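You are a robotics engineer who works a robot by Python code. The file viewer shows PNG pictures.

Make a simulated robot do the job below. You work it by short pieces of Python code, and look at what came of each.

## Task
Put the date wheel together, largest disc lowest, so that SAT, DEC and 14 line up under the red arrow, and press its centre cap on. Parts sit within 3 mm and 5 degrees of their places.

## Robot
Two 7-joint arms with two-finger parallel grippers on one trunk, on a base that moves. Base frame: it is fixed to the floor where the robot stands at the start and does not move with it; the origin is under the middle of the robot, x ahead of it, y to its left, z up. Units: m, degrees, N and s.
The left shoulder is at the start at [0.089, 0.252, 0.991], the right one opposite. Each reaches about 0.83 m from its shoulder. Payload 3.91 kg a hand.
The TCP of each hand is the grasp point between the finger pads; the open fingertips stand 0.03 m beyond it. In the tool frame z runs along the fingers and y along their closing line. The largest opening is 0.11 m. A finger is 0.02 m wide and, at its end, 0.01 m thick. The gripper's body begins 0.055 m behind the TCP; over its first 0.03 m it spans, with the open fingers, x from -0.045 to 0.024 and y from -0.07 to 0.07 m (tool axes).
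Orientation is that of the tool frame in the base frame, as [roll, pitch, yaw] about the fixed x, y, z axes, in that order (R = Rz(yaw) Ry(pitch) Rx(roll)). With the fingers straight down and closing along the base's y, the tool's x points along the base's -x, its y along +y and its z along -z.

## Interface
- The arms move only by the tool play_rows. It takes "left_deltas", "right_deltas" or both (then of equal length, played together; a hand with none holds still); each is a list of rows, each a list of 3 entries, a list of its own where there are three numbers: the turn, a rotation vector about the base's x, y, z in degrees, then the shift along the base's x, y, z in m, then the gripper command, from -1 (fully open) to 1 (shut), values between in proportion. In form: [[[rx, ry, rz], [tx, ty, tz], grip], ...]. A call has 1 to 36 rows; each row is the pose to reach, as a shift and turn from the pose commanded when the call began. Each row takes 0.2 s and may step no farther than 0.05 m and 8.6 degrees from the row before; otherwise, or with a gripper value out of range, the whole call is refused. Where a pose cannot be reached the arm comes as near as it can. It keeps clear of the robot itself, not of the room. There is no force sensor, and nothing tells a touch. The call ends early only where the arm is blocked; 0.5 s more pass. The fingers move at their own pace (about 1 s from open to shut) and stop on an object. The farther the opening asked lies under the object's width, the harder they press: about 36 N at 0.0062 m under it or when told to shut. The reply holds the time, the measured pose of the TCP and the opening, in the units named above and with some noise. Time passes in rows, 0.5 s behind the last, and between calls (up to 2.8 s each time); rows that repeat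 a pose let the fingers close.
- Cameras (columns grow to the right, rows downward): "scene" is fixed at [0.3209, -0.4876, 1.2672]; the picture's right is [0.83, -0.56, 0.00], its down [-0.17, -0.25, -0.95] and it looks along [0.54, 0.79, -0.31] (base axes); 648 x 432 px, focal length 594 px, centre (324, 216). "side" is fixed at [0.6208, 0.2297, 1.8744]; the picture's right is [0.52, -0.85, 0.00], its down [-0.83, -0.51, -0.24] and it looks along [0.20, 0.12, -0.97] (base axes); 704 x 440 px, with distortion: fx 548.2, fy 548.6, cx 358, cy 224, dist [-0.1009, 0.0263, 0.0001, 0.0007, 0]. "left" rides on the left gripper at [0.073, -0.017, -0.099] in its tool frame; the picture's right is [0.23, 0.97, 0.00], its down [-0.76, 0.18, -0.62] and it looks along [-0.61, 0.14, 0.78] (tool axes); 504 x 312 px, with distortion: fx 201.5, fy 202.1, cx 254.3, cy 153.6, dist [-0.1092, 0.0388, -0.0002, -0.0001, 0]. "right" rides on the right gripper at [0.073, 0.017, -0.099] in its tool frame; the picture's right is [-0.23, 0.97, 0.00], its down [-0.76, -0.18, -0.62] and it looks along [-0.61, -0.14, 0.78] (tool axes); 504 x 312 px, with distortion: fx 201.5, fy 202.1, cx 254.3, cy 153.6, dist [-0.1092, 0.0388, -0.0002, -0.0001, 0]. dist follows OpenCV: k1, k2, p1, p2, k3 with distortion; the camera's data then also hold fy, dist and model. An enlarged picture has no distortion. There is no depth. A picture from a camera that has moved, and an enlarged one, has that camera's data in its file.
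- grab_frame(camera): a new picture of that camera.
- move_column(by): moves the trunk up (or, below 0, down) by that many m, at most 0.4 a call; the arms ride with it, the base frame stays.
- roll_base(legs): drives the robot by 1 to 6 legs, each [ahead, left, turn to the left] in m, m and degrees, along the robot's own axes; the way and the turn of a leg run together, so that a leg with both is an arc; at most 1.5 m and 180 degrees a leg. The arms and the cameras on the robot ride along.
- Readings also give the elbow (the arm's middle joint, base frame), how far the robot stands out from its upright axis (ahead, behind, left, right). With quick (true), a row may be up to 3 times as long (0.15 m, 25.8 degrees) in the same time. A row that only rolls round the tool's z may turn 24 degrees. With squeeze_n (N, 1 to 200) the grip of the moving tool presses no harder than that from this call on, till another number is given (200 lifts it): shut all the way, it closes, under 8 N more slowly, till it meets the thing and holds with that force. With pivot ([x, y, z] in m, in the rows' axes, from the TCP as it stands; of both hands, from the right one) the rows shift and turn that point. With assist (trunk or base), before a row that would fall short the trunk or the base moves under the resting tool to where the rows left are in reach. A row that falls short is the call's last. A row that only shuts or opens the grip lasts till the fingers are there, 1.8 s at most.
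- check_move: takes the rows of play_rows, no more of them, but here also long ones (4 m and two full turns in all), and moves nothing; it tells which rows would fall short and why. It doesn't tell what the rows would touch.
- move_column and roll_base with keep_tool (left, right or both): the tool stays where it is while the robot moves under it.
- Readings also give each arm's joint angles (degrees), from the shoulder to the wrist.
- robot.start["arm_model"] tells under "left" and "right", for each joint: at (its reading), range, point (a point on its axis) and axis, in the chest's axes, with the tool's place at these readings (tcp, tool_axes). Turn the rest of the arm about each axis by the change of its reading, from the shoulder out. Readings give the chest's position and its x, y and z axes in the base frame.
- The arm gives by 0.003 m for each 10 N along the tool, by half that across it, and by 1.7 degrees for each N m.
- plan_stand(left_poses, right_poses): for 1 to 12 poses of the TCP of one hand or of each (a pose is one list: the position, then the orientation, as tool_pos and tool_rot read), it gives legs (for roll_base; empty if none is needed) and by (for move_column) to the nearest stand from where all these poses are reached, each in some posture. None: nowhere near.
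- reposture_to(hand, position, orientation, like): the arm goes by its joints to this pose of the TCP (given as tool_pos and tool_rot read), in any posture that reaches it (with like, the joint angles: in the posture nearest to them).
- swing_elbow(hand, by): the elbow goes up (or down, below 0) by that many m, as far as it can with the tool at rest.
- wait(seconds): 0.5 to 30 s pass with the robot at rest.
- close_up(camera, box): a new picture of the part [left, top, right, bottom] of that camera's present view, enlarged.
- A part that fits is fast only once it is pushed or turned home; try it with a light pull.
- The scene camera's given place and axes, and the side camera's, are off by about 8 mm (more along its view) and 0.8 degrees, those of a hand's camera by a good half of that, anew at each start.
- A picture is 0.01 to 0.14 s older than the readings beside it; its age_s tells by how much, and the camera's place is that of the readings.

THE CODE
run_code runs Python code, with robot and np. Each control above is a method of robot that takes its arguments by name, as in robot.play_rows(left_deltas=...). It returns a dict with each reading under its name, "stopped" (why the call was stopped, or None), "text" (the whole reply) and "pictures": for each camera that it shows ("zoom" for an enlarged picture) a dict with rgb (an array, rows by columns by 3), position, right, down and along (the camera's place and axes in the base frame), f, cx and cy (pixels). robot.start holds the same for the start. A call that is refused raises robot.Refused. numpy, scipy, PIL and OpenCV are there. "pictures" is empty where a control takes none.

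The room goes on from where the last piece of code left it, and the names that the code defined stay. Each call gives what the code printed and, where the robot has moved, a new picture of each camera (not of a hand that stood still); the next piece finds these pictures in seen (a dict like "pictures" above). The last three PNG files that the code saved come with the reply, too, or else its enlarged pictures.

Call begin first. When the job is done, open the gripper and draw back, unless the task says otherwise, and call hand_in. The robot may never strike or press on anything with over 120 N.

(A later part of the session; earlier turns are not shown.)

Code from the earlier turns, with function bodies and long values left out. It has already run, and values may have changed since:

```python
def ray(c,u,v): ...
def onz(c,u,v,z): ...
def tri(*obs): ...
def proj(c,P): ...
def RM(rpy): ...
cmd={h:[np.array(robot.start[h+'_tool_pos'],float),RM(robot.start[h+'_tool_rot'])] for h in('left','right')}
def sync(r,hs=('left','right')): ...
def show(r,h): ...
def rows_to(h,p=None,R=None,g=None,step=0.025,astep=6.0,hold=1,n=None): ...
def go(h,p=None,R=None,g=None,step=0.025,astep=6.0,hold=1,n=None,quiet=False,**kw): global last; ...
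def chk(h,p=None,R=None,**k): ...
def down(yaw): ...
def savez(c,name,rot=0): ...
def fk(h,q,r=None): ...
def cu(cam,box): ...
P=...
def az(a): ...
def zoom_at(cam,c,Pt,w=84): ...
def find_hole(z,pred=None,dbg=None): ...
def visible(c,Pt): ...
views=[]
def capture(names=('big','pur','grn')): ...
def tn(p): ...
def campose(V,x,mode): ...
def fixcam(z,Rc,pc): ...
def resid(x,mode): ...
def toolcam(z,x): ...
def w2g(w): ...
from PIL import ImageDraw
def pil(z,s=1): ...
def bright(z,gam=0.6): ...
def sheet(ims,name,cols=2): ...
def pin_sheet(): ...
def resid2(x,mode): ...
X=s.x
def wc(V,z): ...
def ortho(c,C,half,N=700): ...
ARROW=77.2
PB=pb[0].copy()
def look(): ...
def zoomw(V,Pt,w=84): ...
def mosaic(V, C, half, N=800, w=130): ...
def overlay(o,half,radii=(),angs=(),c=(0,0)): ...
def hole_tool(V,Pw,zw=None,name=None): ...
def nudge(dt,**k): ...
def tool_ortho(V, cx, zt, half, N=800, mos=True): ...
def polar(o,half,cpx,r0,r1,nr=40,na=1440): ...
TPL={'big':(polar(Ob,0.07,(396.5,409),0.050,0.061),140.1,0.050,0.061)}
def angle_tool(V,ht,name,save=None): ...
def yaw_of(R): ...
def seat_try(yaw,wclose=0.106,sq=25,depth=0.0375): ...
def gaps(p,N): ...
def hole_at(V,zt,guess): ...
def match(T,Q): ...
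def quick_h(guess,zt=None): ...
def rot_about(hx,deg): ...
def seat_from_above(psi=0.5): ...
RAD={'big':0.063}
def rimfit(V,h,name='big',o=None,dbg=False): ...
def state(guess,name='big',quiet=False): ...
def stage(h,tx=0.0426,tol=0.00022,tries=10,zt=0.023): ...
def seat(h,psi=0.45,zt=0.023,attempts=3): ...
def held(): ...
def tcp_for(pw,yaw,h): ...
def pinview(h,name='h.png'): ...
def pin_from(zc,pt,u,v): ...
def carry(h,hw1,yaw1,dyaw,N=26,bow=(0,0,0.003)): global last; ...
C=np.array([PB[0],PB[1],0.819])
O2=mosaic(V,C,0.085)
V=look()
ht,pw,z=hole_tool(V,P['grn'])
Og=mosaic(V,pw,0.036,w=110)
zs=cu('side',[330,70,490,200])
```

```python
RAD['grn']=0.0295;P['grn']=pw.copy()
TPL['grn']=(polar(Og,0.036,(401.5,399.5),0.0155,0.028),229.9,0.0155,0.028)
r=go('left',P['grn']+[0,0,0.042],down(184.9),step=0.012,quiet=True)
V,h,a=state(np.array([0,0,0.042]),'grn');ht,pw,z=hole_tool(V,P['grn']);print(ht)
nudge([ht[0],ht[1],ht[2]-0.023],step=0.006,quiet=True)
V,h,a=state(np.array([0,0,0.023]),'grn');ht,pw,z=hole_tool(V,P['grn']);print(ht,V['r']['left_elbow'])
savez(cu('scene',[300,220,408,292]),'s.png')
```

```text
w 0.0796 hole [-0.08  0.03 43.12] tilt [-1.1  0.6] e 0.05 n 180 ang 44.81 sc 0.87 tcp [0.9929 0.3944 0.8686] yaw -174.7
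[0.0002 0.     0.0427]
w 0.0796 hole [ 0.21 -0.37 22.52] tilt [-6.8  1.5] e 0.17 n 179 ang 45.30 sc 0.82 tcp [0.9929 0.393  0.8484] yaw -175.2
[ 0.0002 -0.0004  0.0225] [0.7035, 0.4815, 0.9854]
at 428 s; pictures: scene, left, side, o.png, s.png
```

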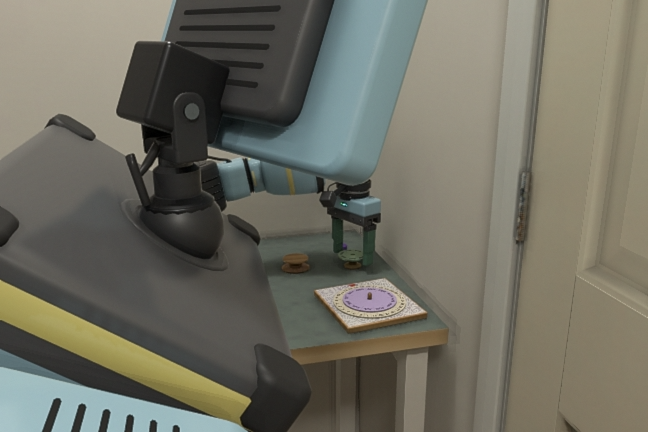

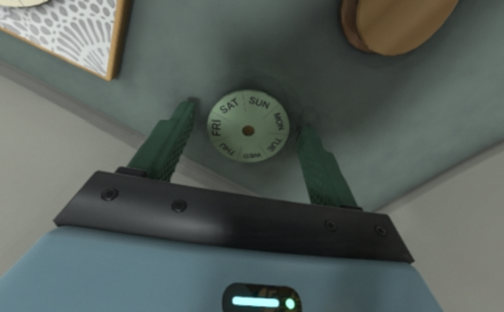

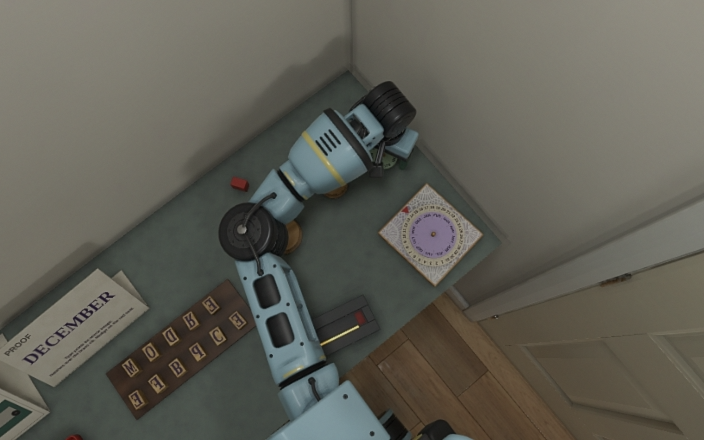

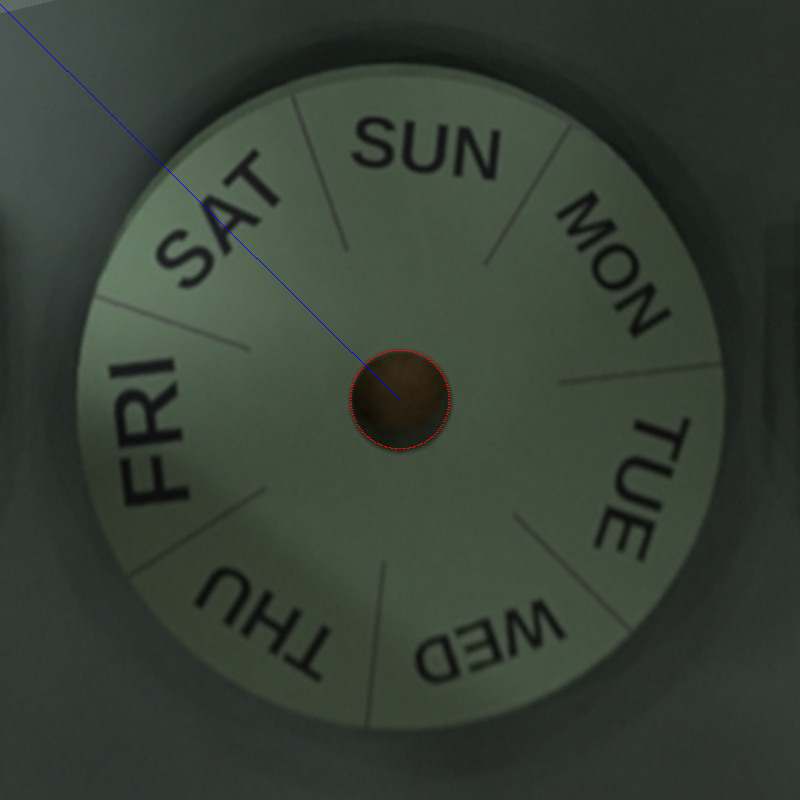

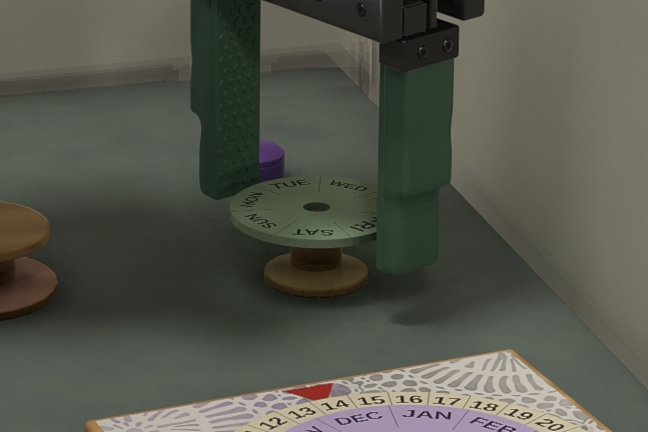

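```python
r=go('left',g=w2g(0.050),hold=8,squeeze_n=7,quiet=True);V,h,a=state(h,'grn')
r=go('left',hold=3,squeeze_n=16,quiet=True);V,h,a=state(h,'grn');h0=h.copy();a0=a
p,R=cmd['left']
go('left',p+[0,0,0.005],n=4,quiet=True)
go('left',p+[0,0,0.018]+0.004*az(160),n=4,quiet=True)
V=look();a1,sc=angle_tool(V,h0,'grn','o.png');print(V['w'],a1,sc)
savez(cu('scene',[300,220,408,292]),'s.png')
```

```text
w 0.0566 hole [ 0.11 -0.04 22.43] tilt [-1.   0.8] e 0.16 n 179 ang 44.97 sc 0.82 tcp [0.9929 0.3931 0.8484] yaw -175.2
w 0.0564 hole [ 0.15 -0.04 22.37] tilt [-0.9  0.8] e 0.20 n 180 ang 44.97 sc 0.81 tcp [0.9929 0.3931 0.8484] yaw -175.2
0.0564 44.980408 0.7825015
at 437 s; pictures: scene, left, side, o.png, s.png
```

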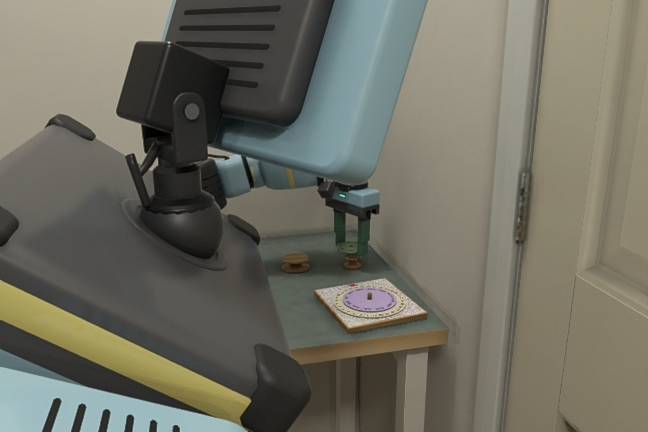

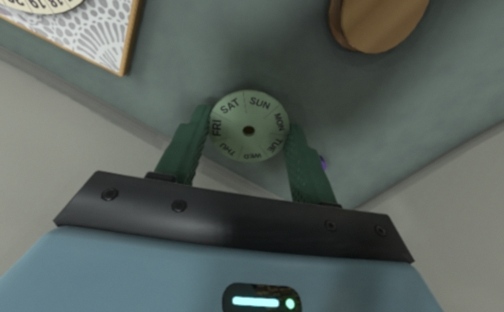

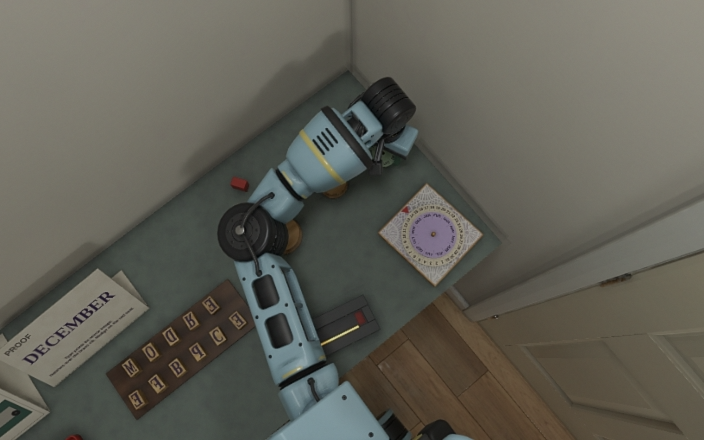

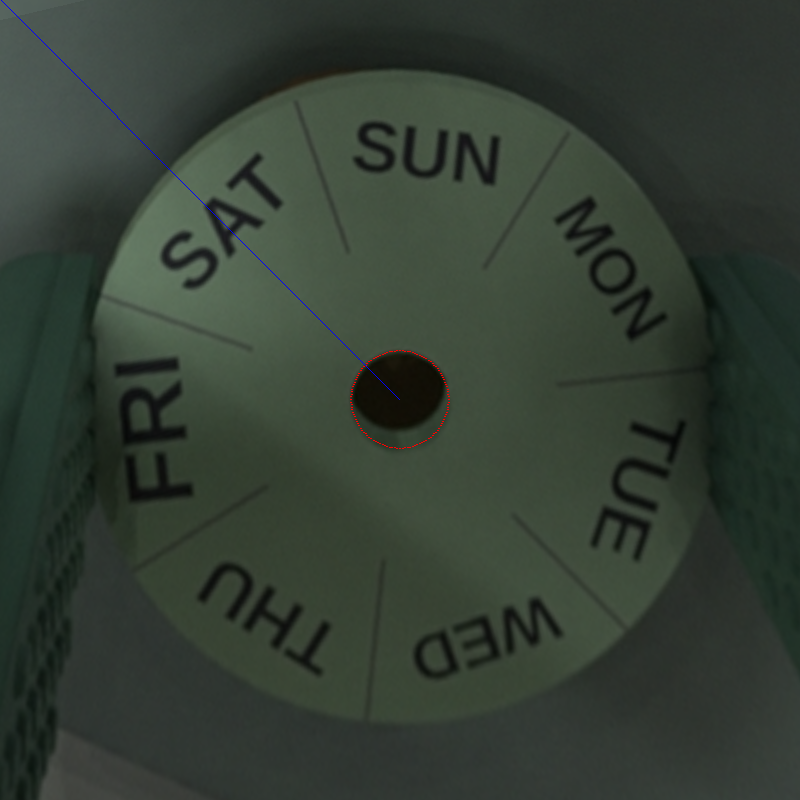

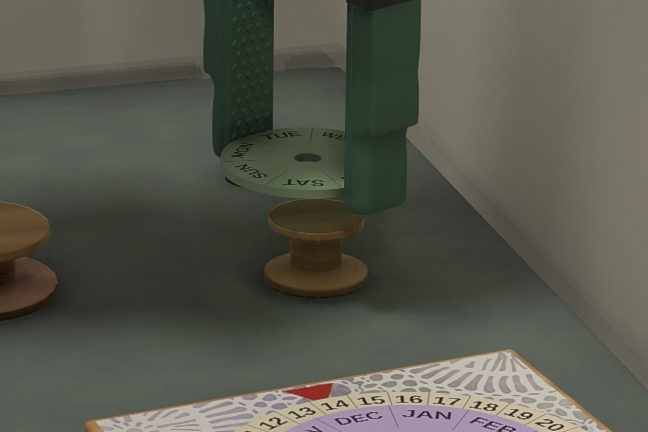

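```python
h=h0.copy();a=a0
r=carry(h,[P['pin'][0],P['pin'][1],0.840],77.3-a,-152,N=33,bow=(-0.015,0.005,0.003))
if r:
    nudge([0,0,0.005],n=3,quiet=True)
    V,zc,pt=pinview(h);savez(cu('scene',[315,255,423,327]),'s.png')
```

```text
every row is in reach -152.57228698730466
left pos [0.9027, 0.2257, 0.8635] rot [179.9, 0.0, 32.3] w 0.0564 q [109.8, 76.5, -61.4, 113.9, 91.7, -103.3, -89.0] elb [0.7214, 0.4618, 0.9817] stopped None
w 0.0564 tcp [0.9021 0.2255 0.8573] yaw 32.3 pin in tool [ 0.6727 -0.1971 28.6062] hole [ 0.1464 -0.0421 22.3674] elbow [0.7219, 0.4673, 0.9793]
at 445 s; pictures: scene, left, side, h.png, s.png
```

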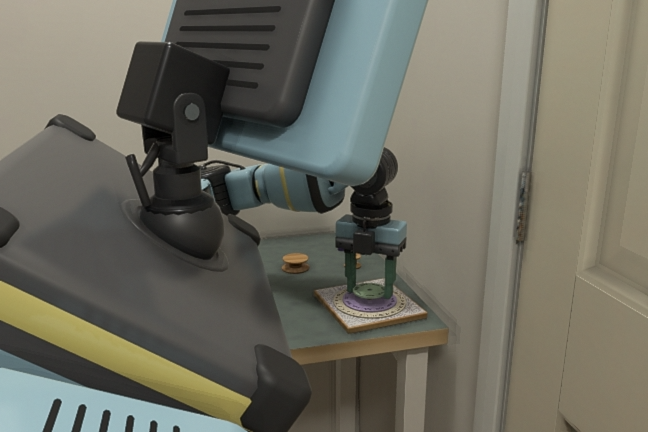

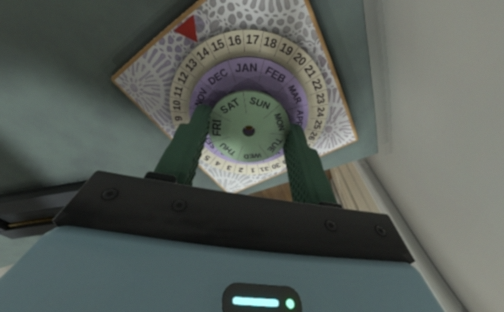

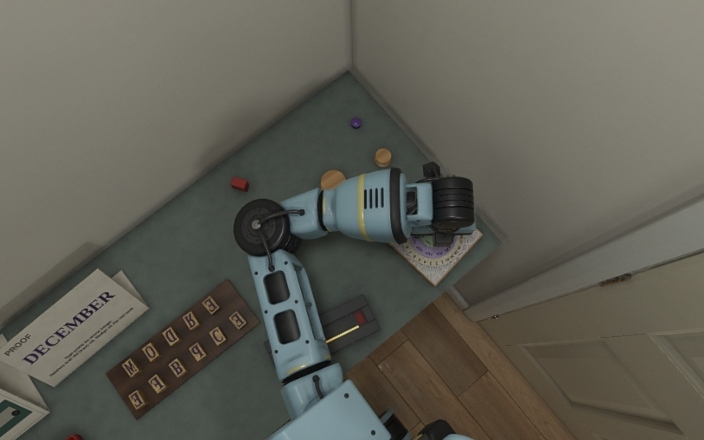

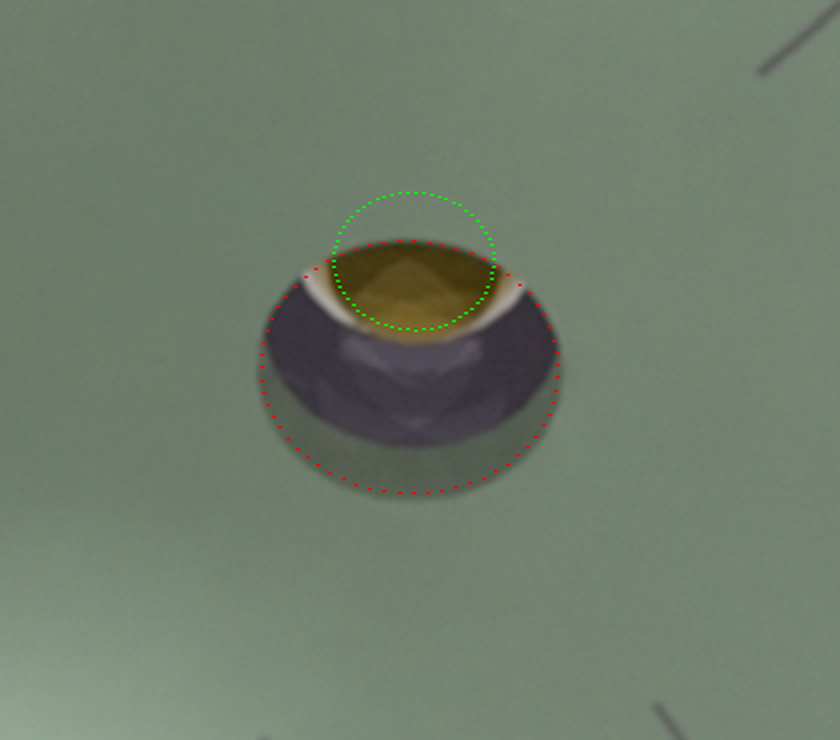

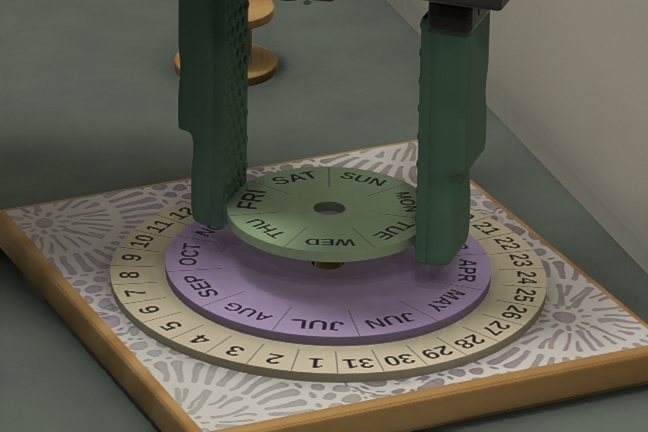

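```python
nudge([-0.0002,0,0.0068],n=6,quiet=True)
V,zc,pt=pinview(h);savez(cu('scene',[315,262,423,334]),'s.png')
```

```text
w 0.0564 tcp [0.9031 0.226  0.8503] yaw 32.3 pin in tool [-0.4397 -0.2966 21.606 ] hole [ 0.1464 -0.0421 22.3674] elbow [0.7213, 0.4684, 0.9776]
at 447 s; pictures: scene, left, side, h.png, s.png
```

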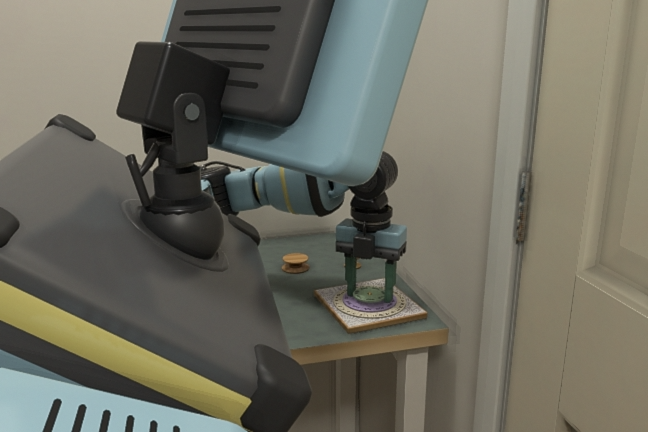

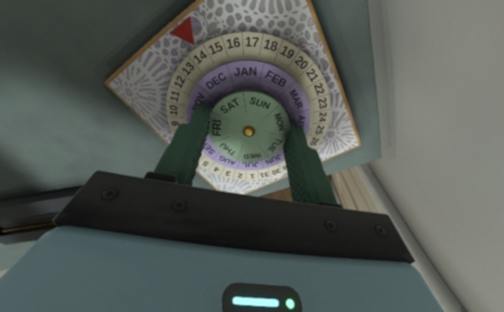

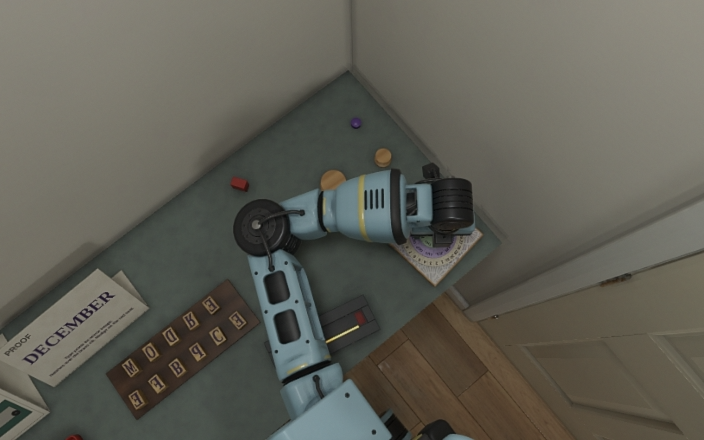

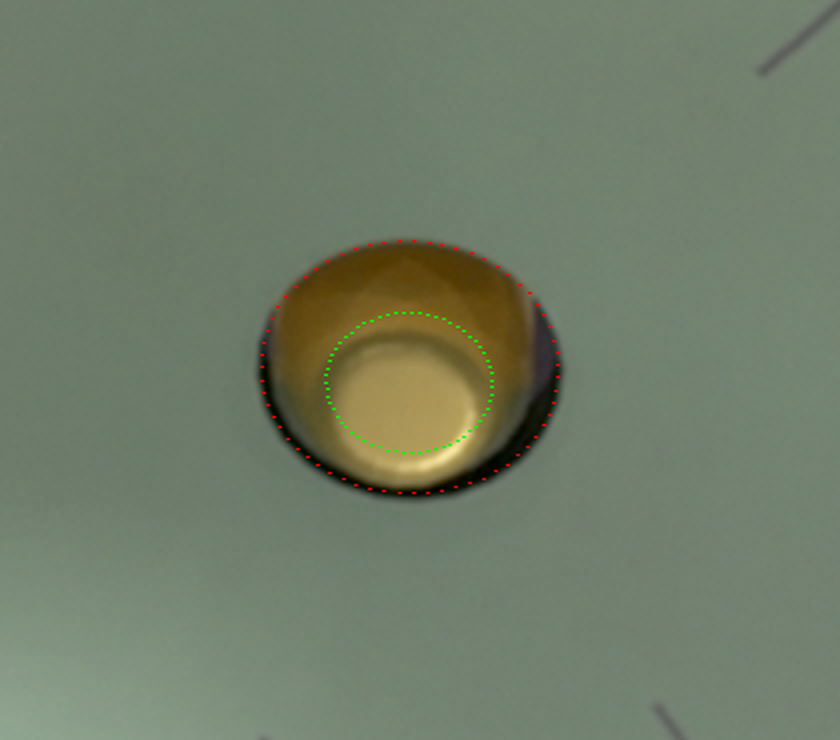

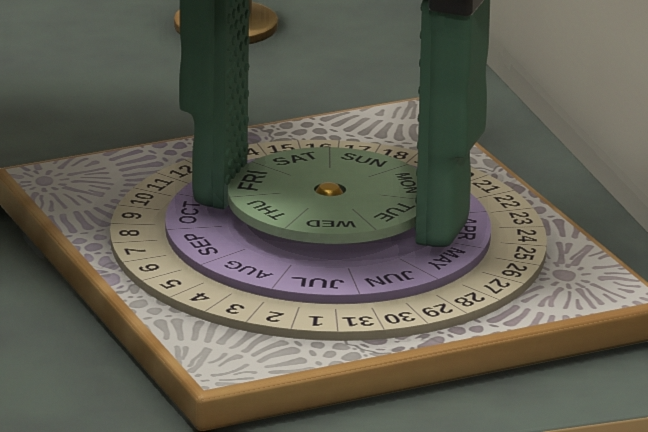

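```python
r=go('left',g=w2g(0.066),hold=3,quiet=True);robot.wait(seconds=0.5)
savez(cu('scene',[315,262,423,334]),'s.png')
nudge([0,0,-0.03],n=4,quiet=True)
r=go('left',[0.895,0.21,0.92],down(110),g=-1,astep=8)
V=look();C=np.array([PB[0],PB[1],0.822]);O3=mosaic(V,C,0.085)
overlay(O3,0.085,[0.0295],[ARROW]).save('o.png')
```

```text
left pos [0.8944, 0.2084, 0.9203] rot [179.9, 0.1, 110.0] w 0.1095 q [118.0, 72.5, -60.1, 112.7, 96.7, -111.4, -6.9] elb [0.7403, 0.4464, 0.994] stopped None
at 453 s; pictures: scene, left, side, s.png, o.png
```

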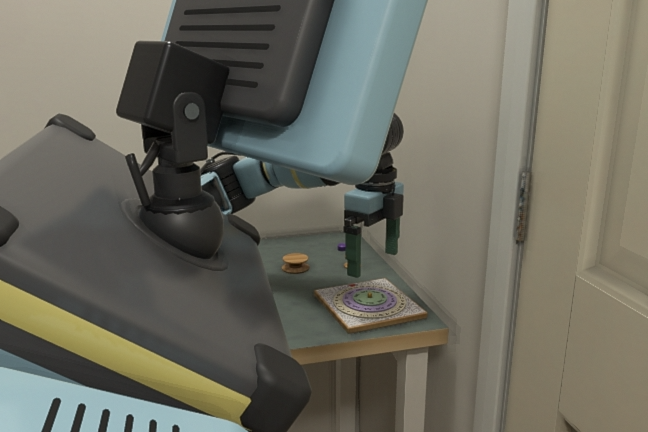

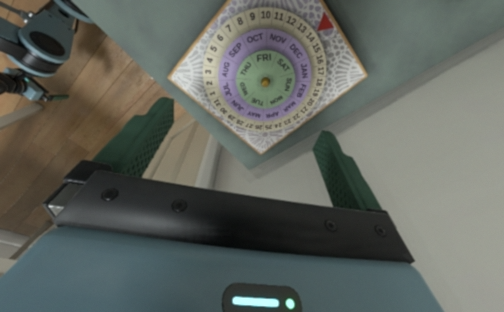

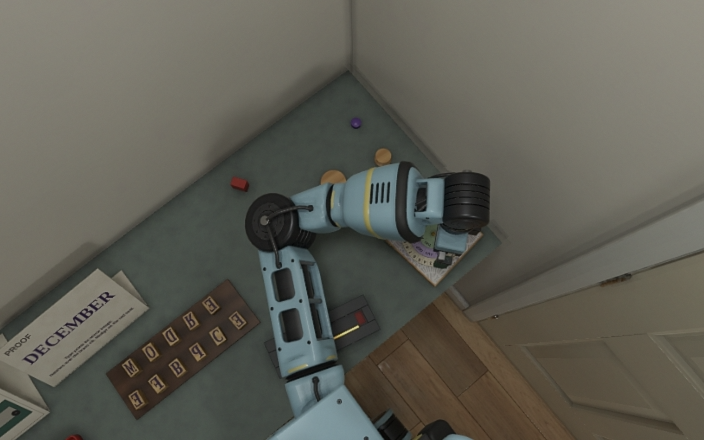

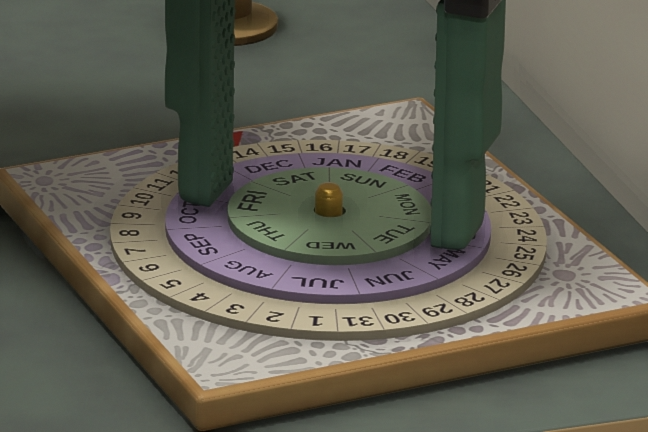

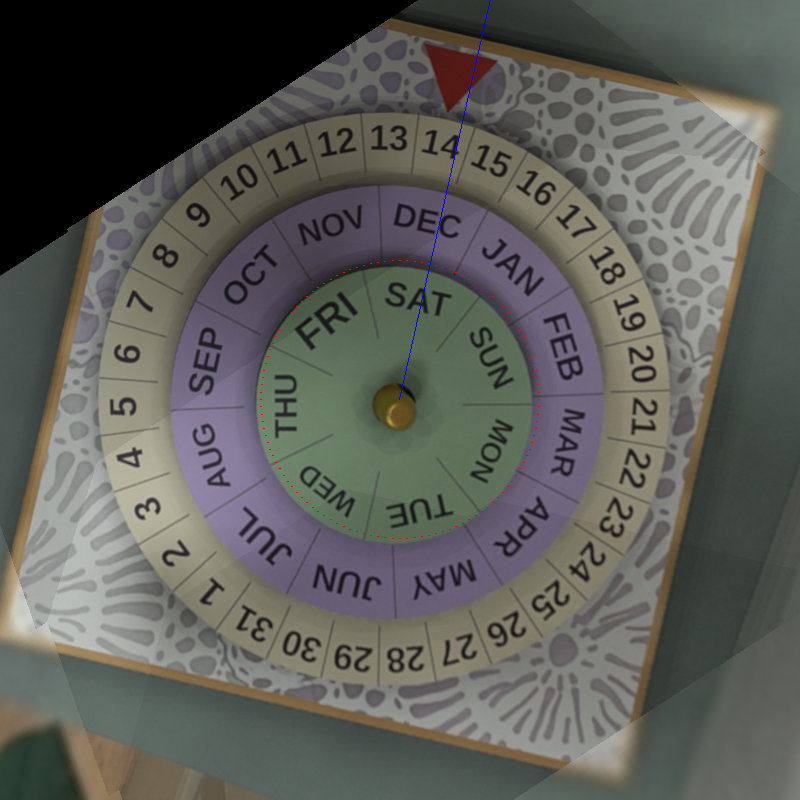

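```python
P['cap']=np.array([1.0304,0.4836,0.8104])
tg=P['cap']+0.012*az(170)+[0,0,0.065]
print(chk('left',tg,down(180)))
r=go('left',[0.96,0.40,0.90],down(170),g=w2g(0.05),astep=8,step=0.025,quiet=True)
r=go('left',tg,down(180),step=0.015)
V=look();z=zoomw(V,P['cap']-[0,0,0.006])
def draw_cyl(z,C,rad,zs,s=2,gam=0.7):
    im=pil(bright(z,gam),s);d=ImageDraw.Draw(im)
    for zz in zs:
        for u,v in proj(z,[[C[0]+rad*np.cos(q),C[1]+rad*np.sin(q),zz] for q in np.arange(0,6.28,0.06)])*s: d.point([u,v],fill='yellow');d.point([u+1,v],fill='yellow')
    return im
draw_cyl(z,P['cap'],0.011,[0.796,0.806]).save('h.png');Vc=V;zc1=z
zs1=cu('scene',[315,230,369,266]);savez(zs1,'s.png')
```

```text
every row is in reach
left pos [1.0205, 0.4854, 0.8756] rot [-179.7, -0.3, 179.9] w 0.0502 q [116.5, 76.8, -61.7, 58.4, 78.1, -105.2, 1.4] elb [0.7201, 0.4644, 0.9952] stopped None
at 458 s; pictures: scene, left, side, h.png, s.png
```

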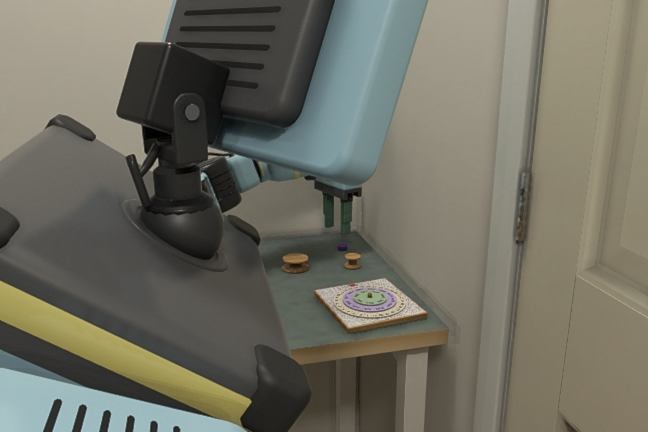

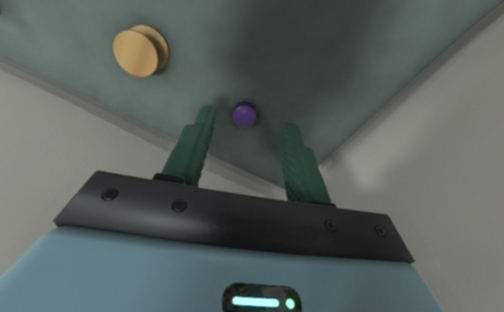

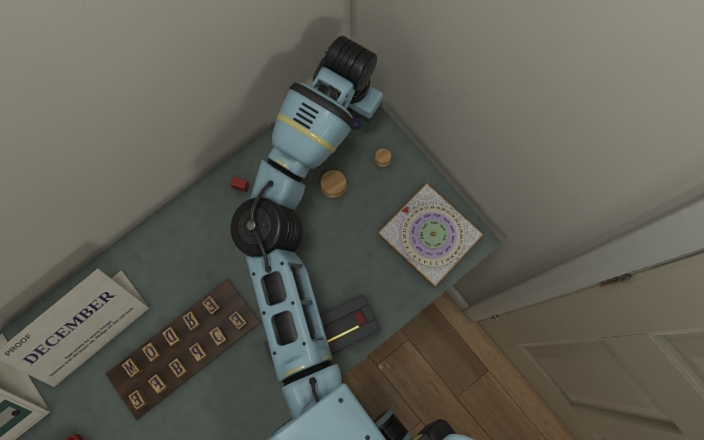

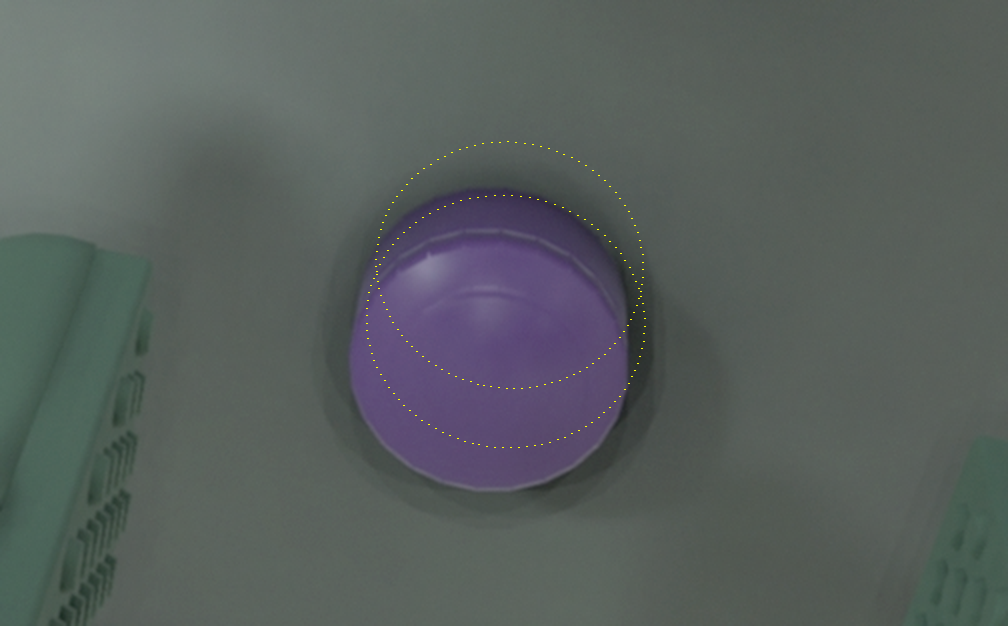

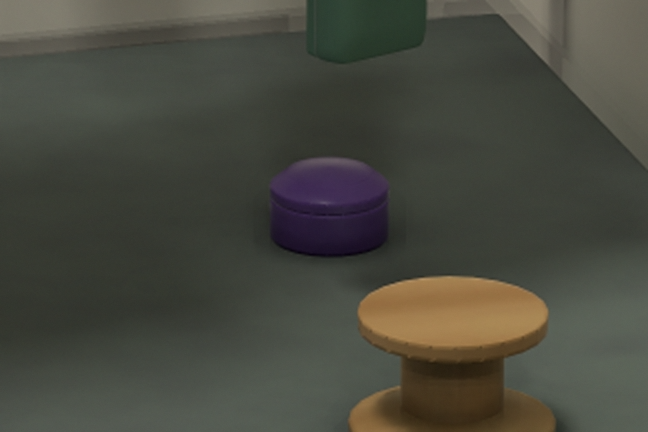

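```python
t=tri((zc1,245,182),*[(wc(views[i],views[i]['z']['cap']),u,v) for i,u,v in[(8,220,147),(9,220,171),(10,223.5,157)]]);print(t)
ims=[]
for zz in(zc1,*[wc(views[i],views[i]['z']['cap']) for i in(8,9,10)]):
    ims.append(draw_cyl(zz,t[0],0.0109,[t[0][2],t[0][2]-0.010],s=2).crop((200,100,760,560)))
sheet(ims,'h.png',2)
```

```text
(array([1.0316, 0.4837, 0.8085]), [0.0012, 0.0008, 0.0005, 0.0007])
at 458 s; pictures: h.png
```

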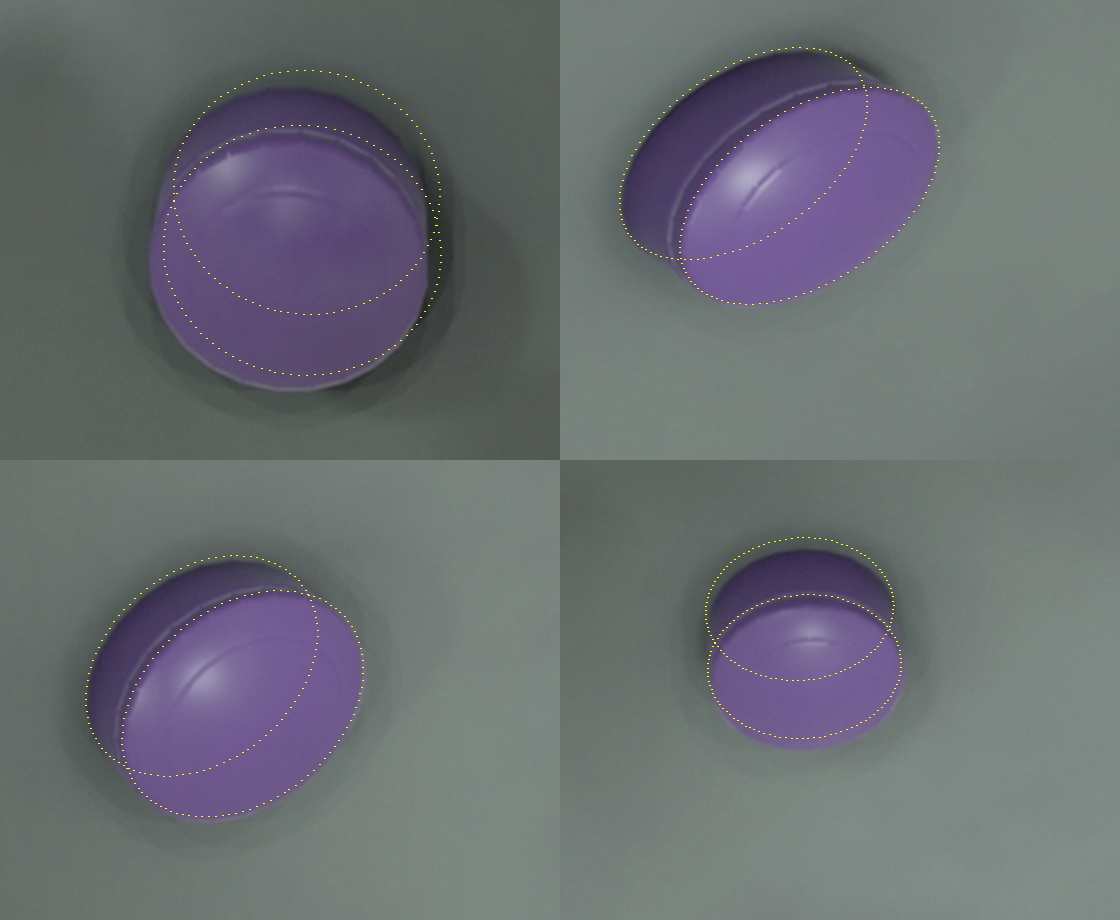

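```python
P['cap']=np.array([1.032,0.4832,0.809])
r=go('left',[1.032,0.4832,0.843],down(180),g=w2g(0.04),step=0.008)
def capview(zring,name='h.png',C=(0,0)):
    V=look();z=toolcam(zoom_at('left',V['ct'],[0,0,zring])['pictures']['zoom'],X)
    draw_cyl(z,C,0.0109,[zring,zring+0.0095]).save(name);print('w',V['w'],'tcp',V['tp'],'elbow',V['r']['left_elbow']);return V,z
V=look();zr=V['tp'][2]-0.809;print(zr)
V,z=capview(zr);savez(cu('scene',[315,225,369,261]),'s.png')
```

```text
left pos [1.0319, 0.4824, 0.8419] rot [-180.0, -0.2, -179.8] w 0.0402 q [112.5, 75.1, -62.1, 55.9, 78.8, -100.4, 1.4] elb [0.7253, 0.4587, 0.9805] stopped None
0.03299999999999992
w 0.0402 tcp [1.0318 0.4827 0.842 ] elbow [0.7253, 0.4587, 0.9805]
at 461 s; pictures: scene, left, side, h.png, s.png
```

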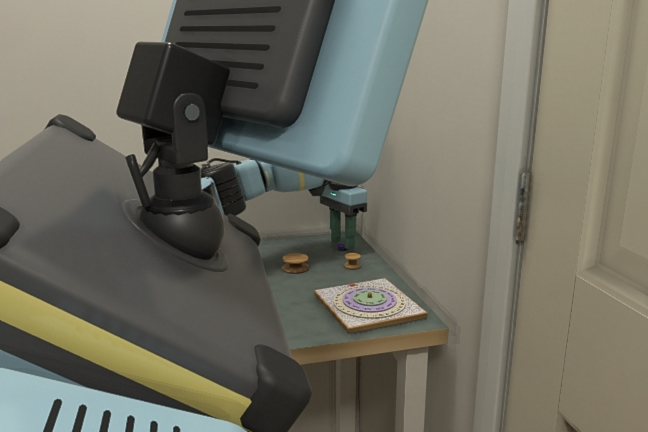

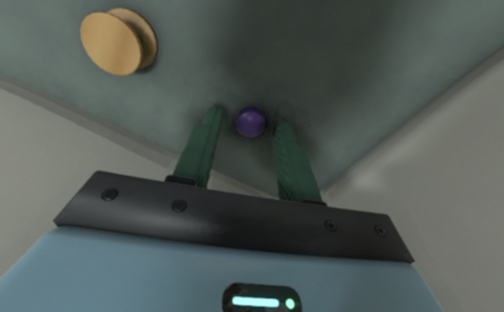

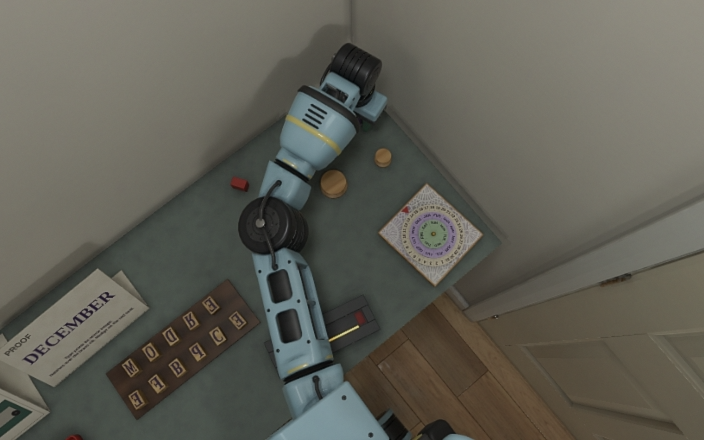

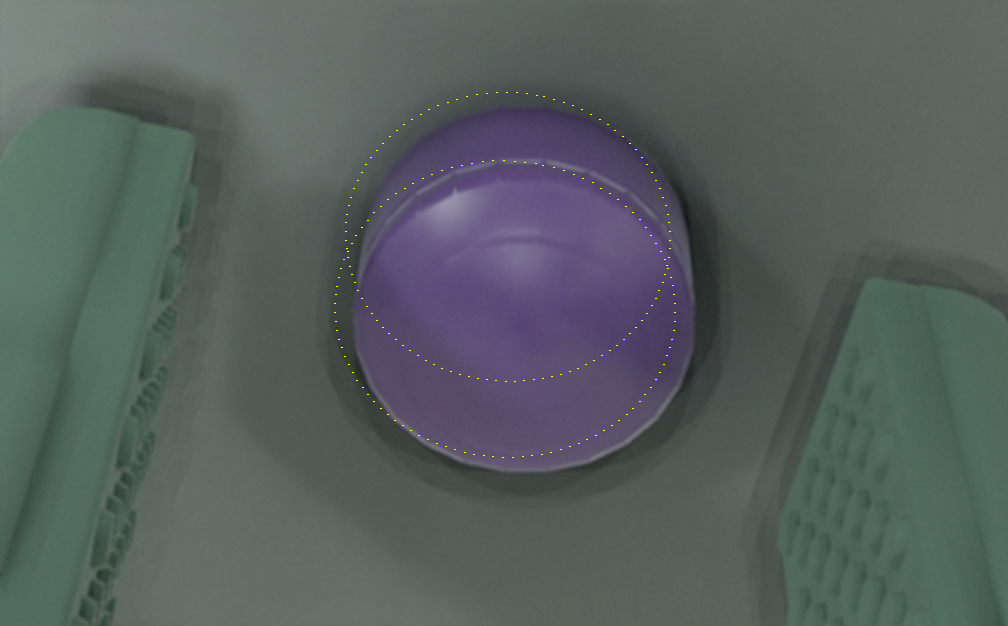

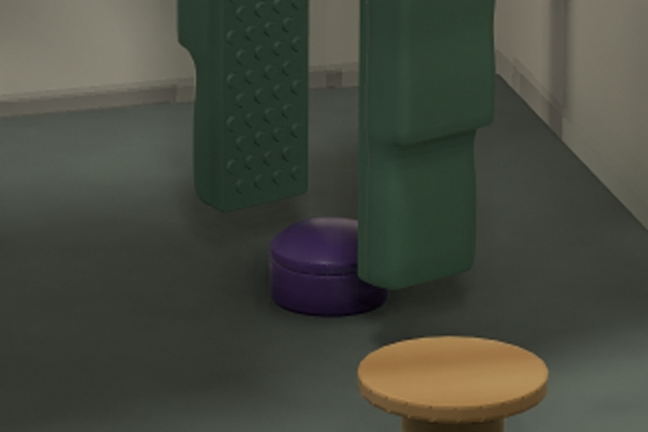

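```python
q=onz(z,524/2,324/2,0.0322);print(q*1000)
nudge([q[0],q[1],0.0092],n=5,quiet=True)
V,z=capview(0.023);savez(cu('scene',[315,225,369,261]),'s.png')
```

```text
[ 0.1392  1.2343 32.2   ]
w 0.0402 tcp [1.0317 0.4852 0.8335] elbow [0.7297, 0.4598, 0.9825]
at 462 s; pictures: scene, left, side, h.png, s.png
```

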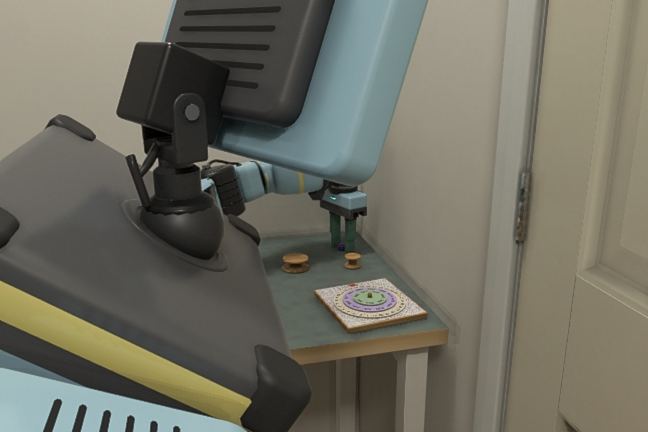

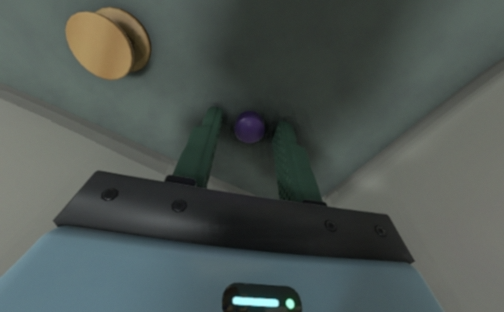

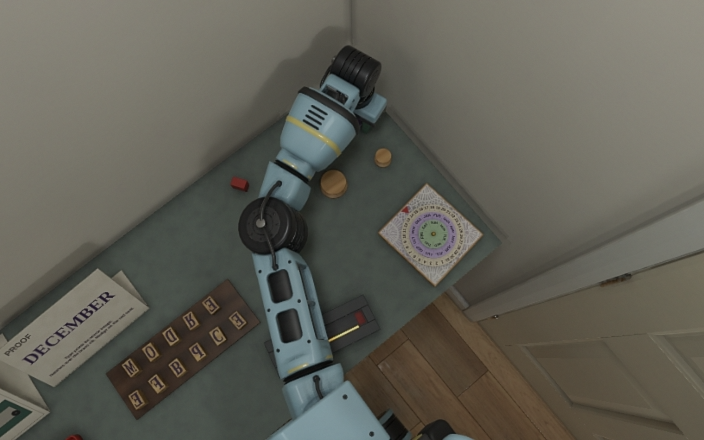

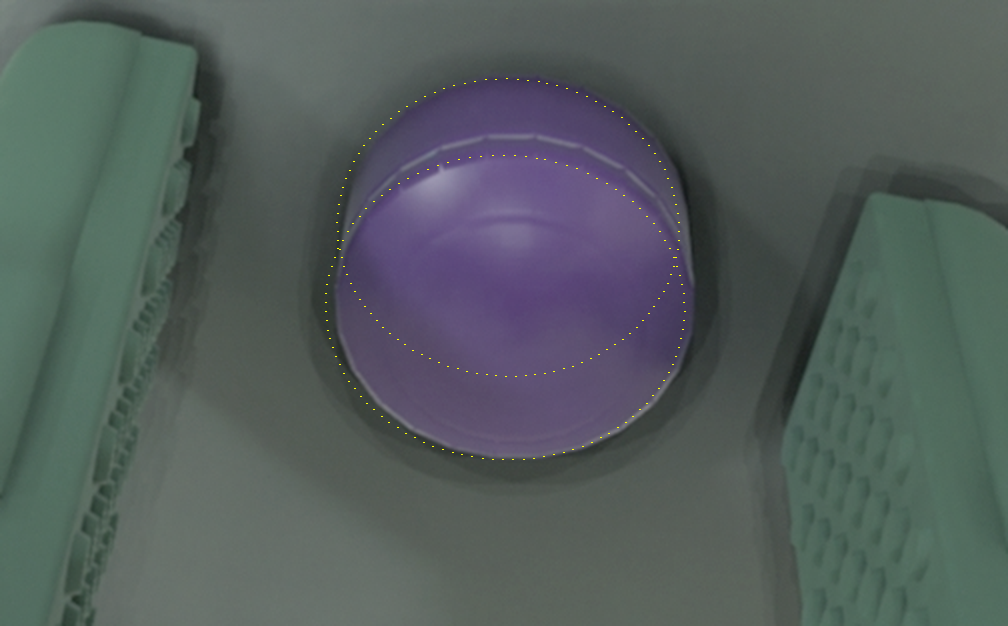

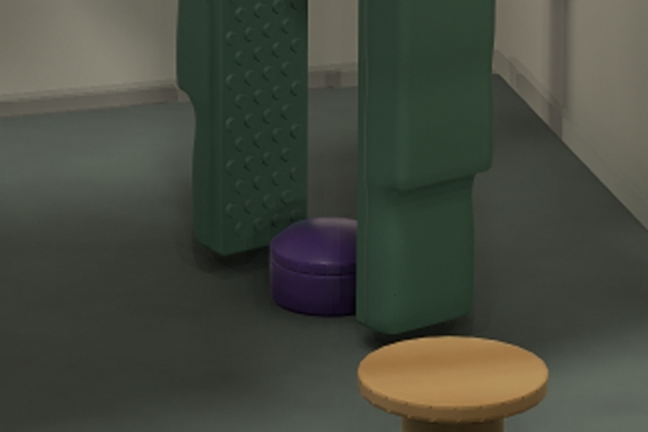

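```python
r=go('left',g=1,hold=8,squeeze_n=7)
r=go('left',hold=3,squeeze_n=28)
V,z=capview(0.023,'h0.png')
p,R=cmd['left']
go('left',p+[0,0,0.006],n=3,quiet=True)
go('left',p+[0,0,0.04]+0.01*az(170),n=6,quiet=True)
V,z=capview(0.023);savez(cu('scene',[312,210,366,246]),'s.png')
```

```text
left pos [1.0317, 0.4852, 0.8335] rot [-180.0, -0.2, -179.8] w 0.0215 q [111.2, 75.2, -62.2, 55.9, 79.4, -99.1, 1.3] elb [0.7297, 0.4598, 0.9825] stopped None
left pos [1.0317, 0.4852, 0.8335] rot [-180.0, -0.2, -179.8] w 0.0212 q [111.2, 75.2, -62.2, 55.9, 79.4, -99.1, 1.3] elb [0.7297, 0.4598, 0.9825] stopped None
w 0.0212 tcp [1.0317 0.4852 0.8335] elbow [0.7297, 0.4598, 0.9825]
w 0.0212 tcp [1.022  0.4862 0.8727] elbow [0.7227, 0.4652, 0.9927]
at 470 s; pictures: scene, left, side, h0.png, h.png, s.png
```

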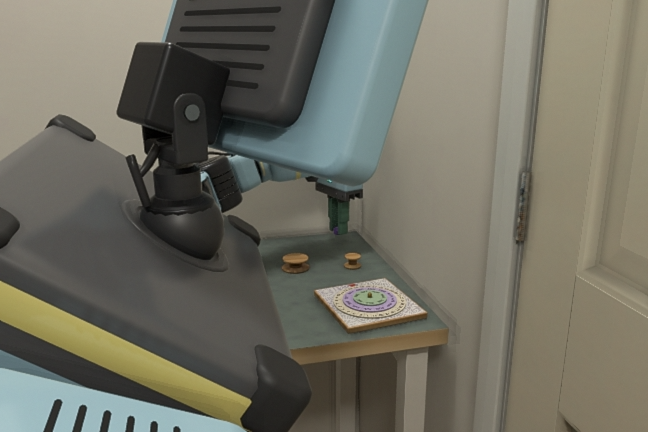

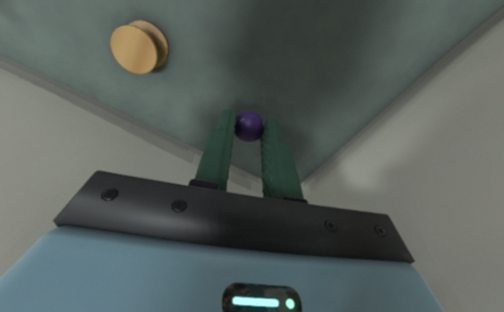

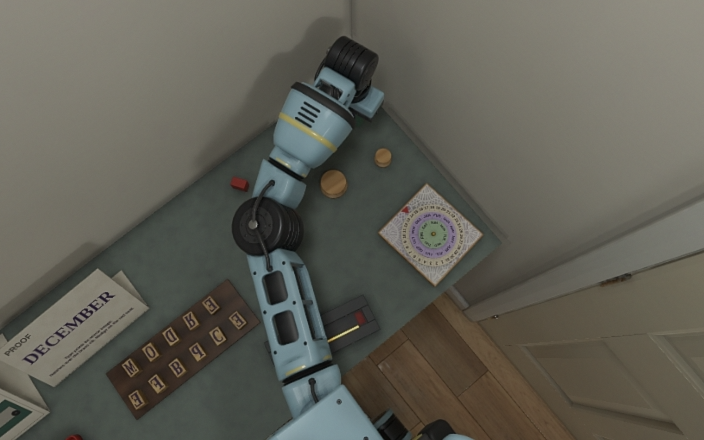

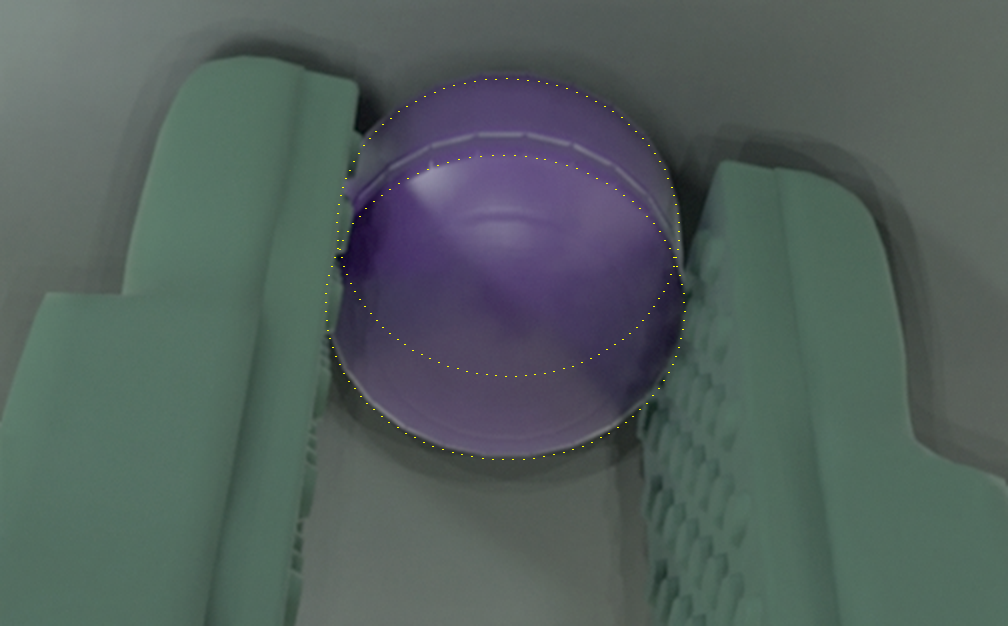

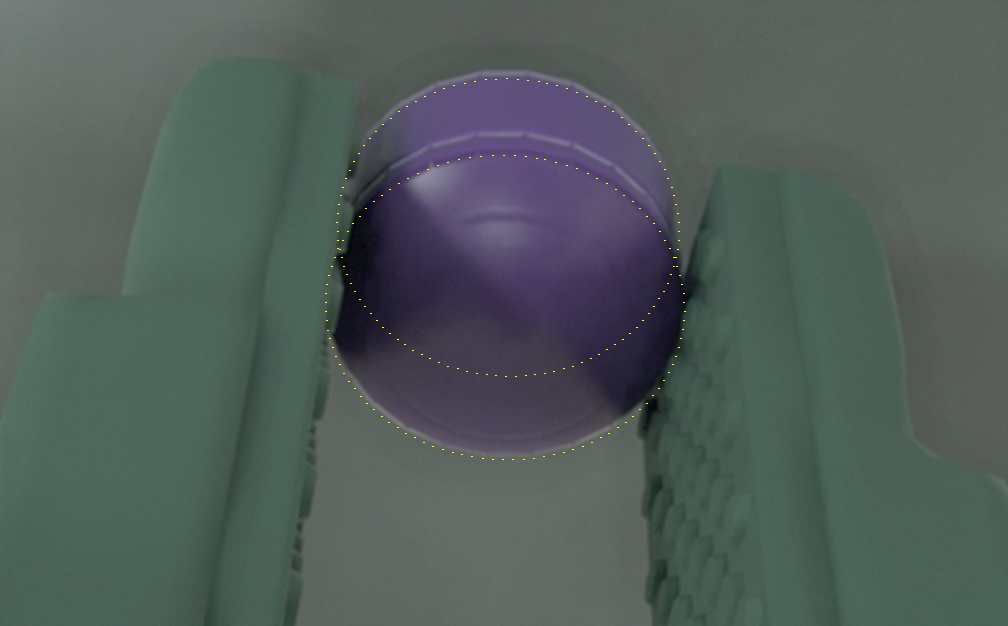

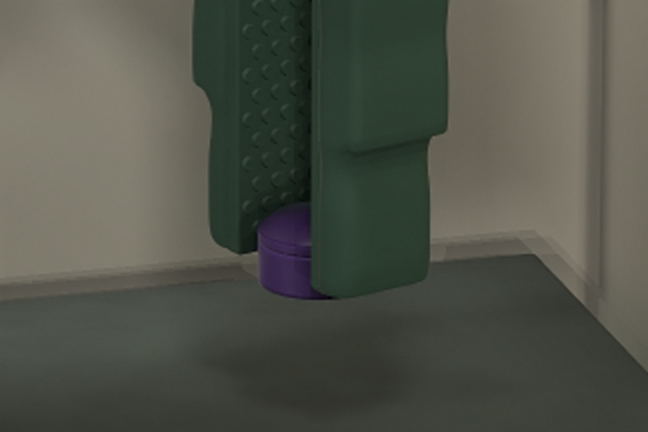

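```python
hc=np.array([0.0002,0,0.033])
r=carry(hc,[P['pin'][0],P['pin'][1],0.8287+0.022],231,51,N=22,bow=(-0.012,0.004,0.003))
if r:
    V0=look();pt=V0['tr'].inv().apply(P['pin']-V0['tp']);print(pt*1000)
    Z0=toolcam(cu('left',[150,20,350,144]),X)
    z=toolcam(zoom_at('left',V0['ct'],pt)['pictures']['zoom'],X);zp0=z
    draw_cyl(z,pt,0.0022,[pt[2]]).save('h.png');savez(bright(Z0,0.8),'z.png');savez(cu('scene',[325,255,415,315]),'s.png')
```

```text
every row is in reach 51.0
left pos [0.9014, 0.2257, 0.8824] rot [-180.0, -0.1, -129.2] w 0.0212 q [114.8, 76.1, -63.2, 113.0, 93.9, -105.7, 109.7] elb [0.7243, 0.4645, 0.9889] stopped None
[-1.0656 -0.7428 53.6047]
at 476 s; pictures: scene, left, side, h.png, z.png, s.png
```

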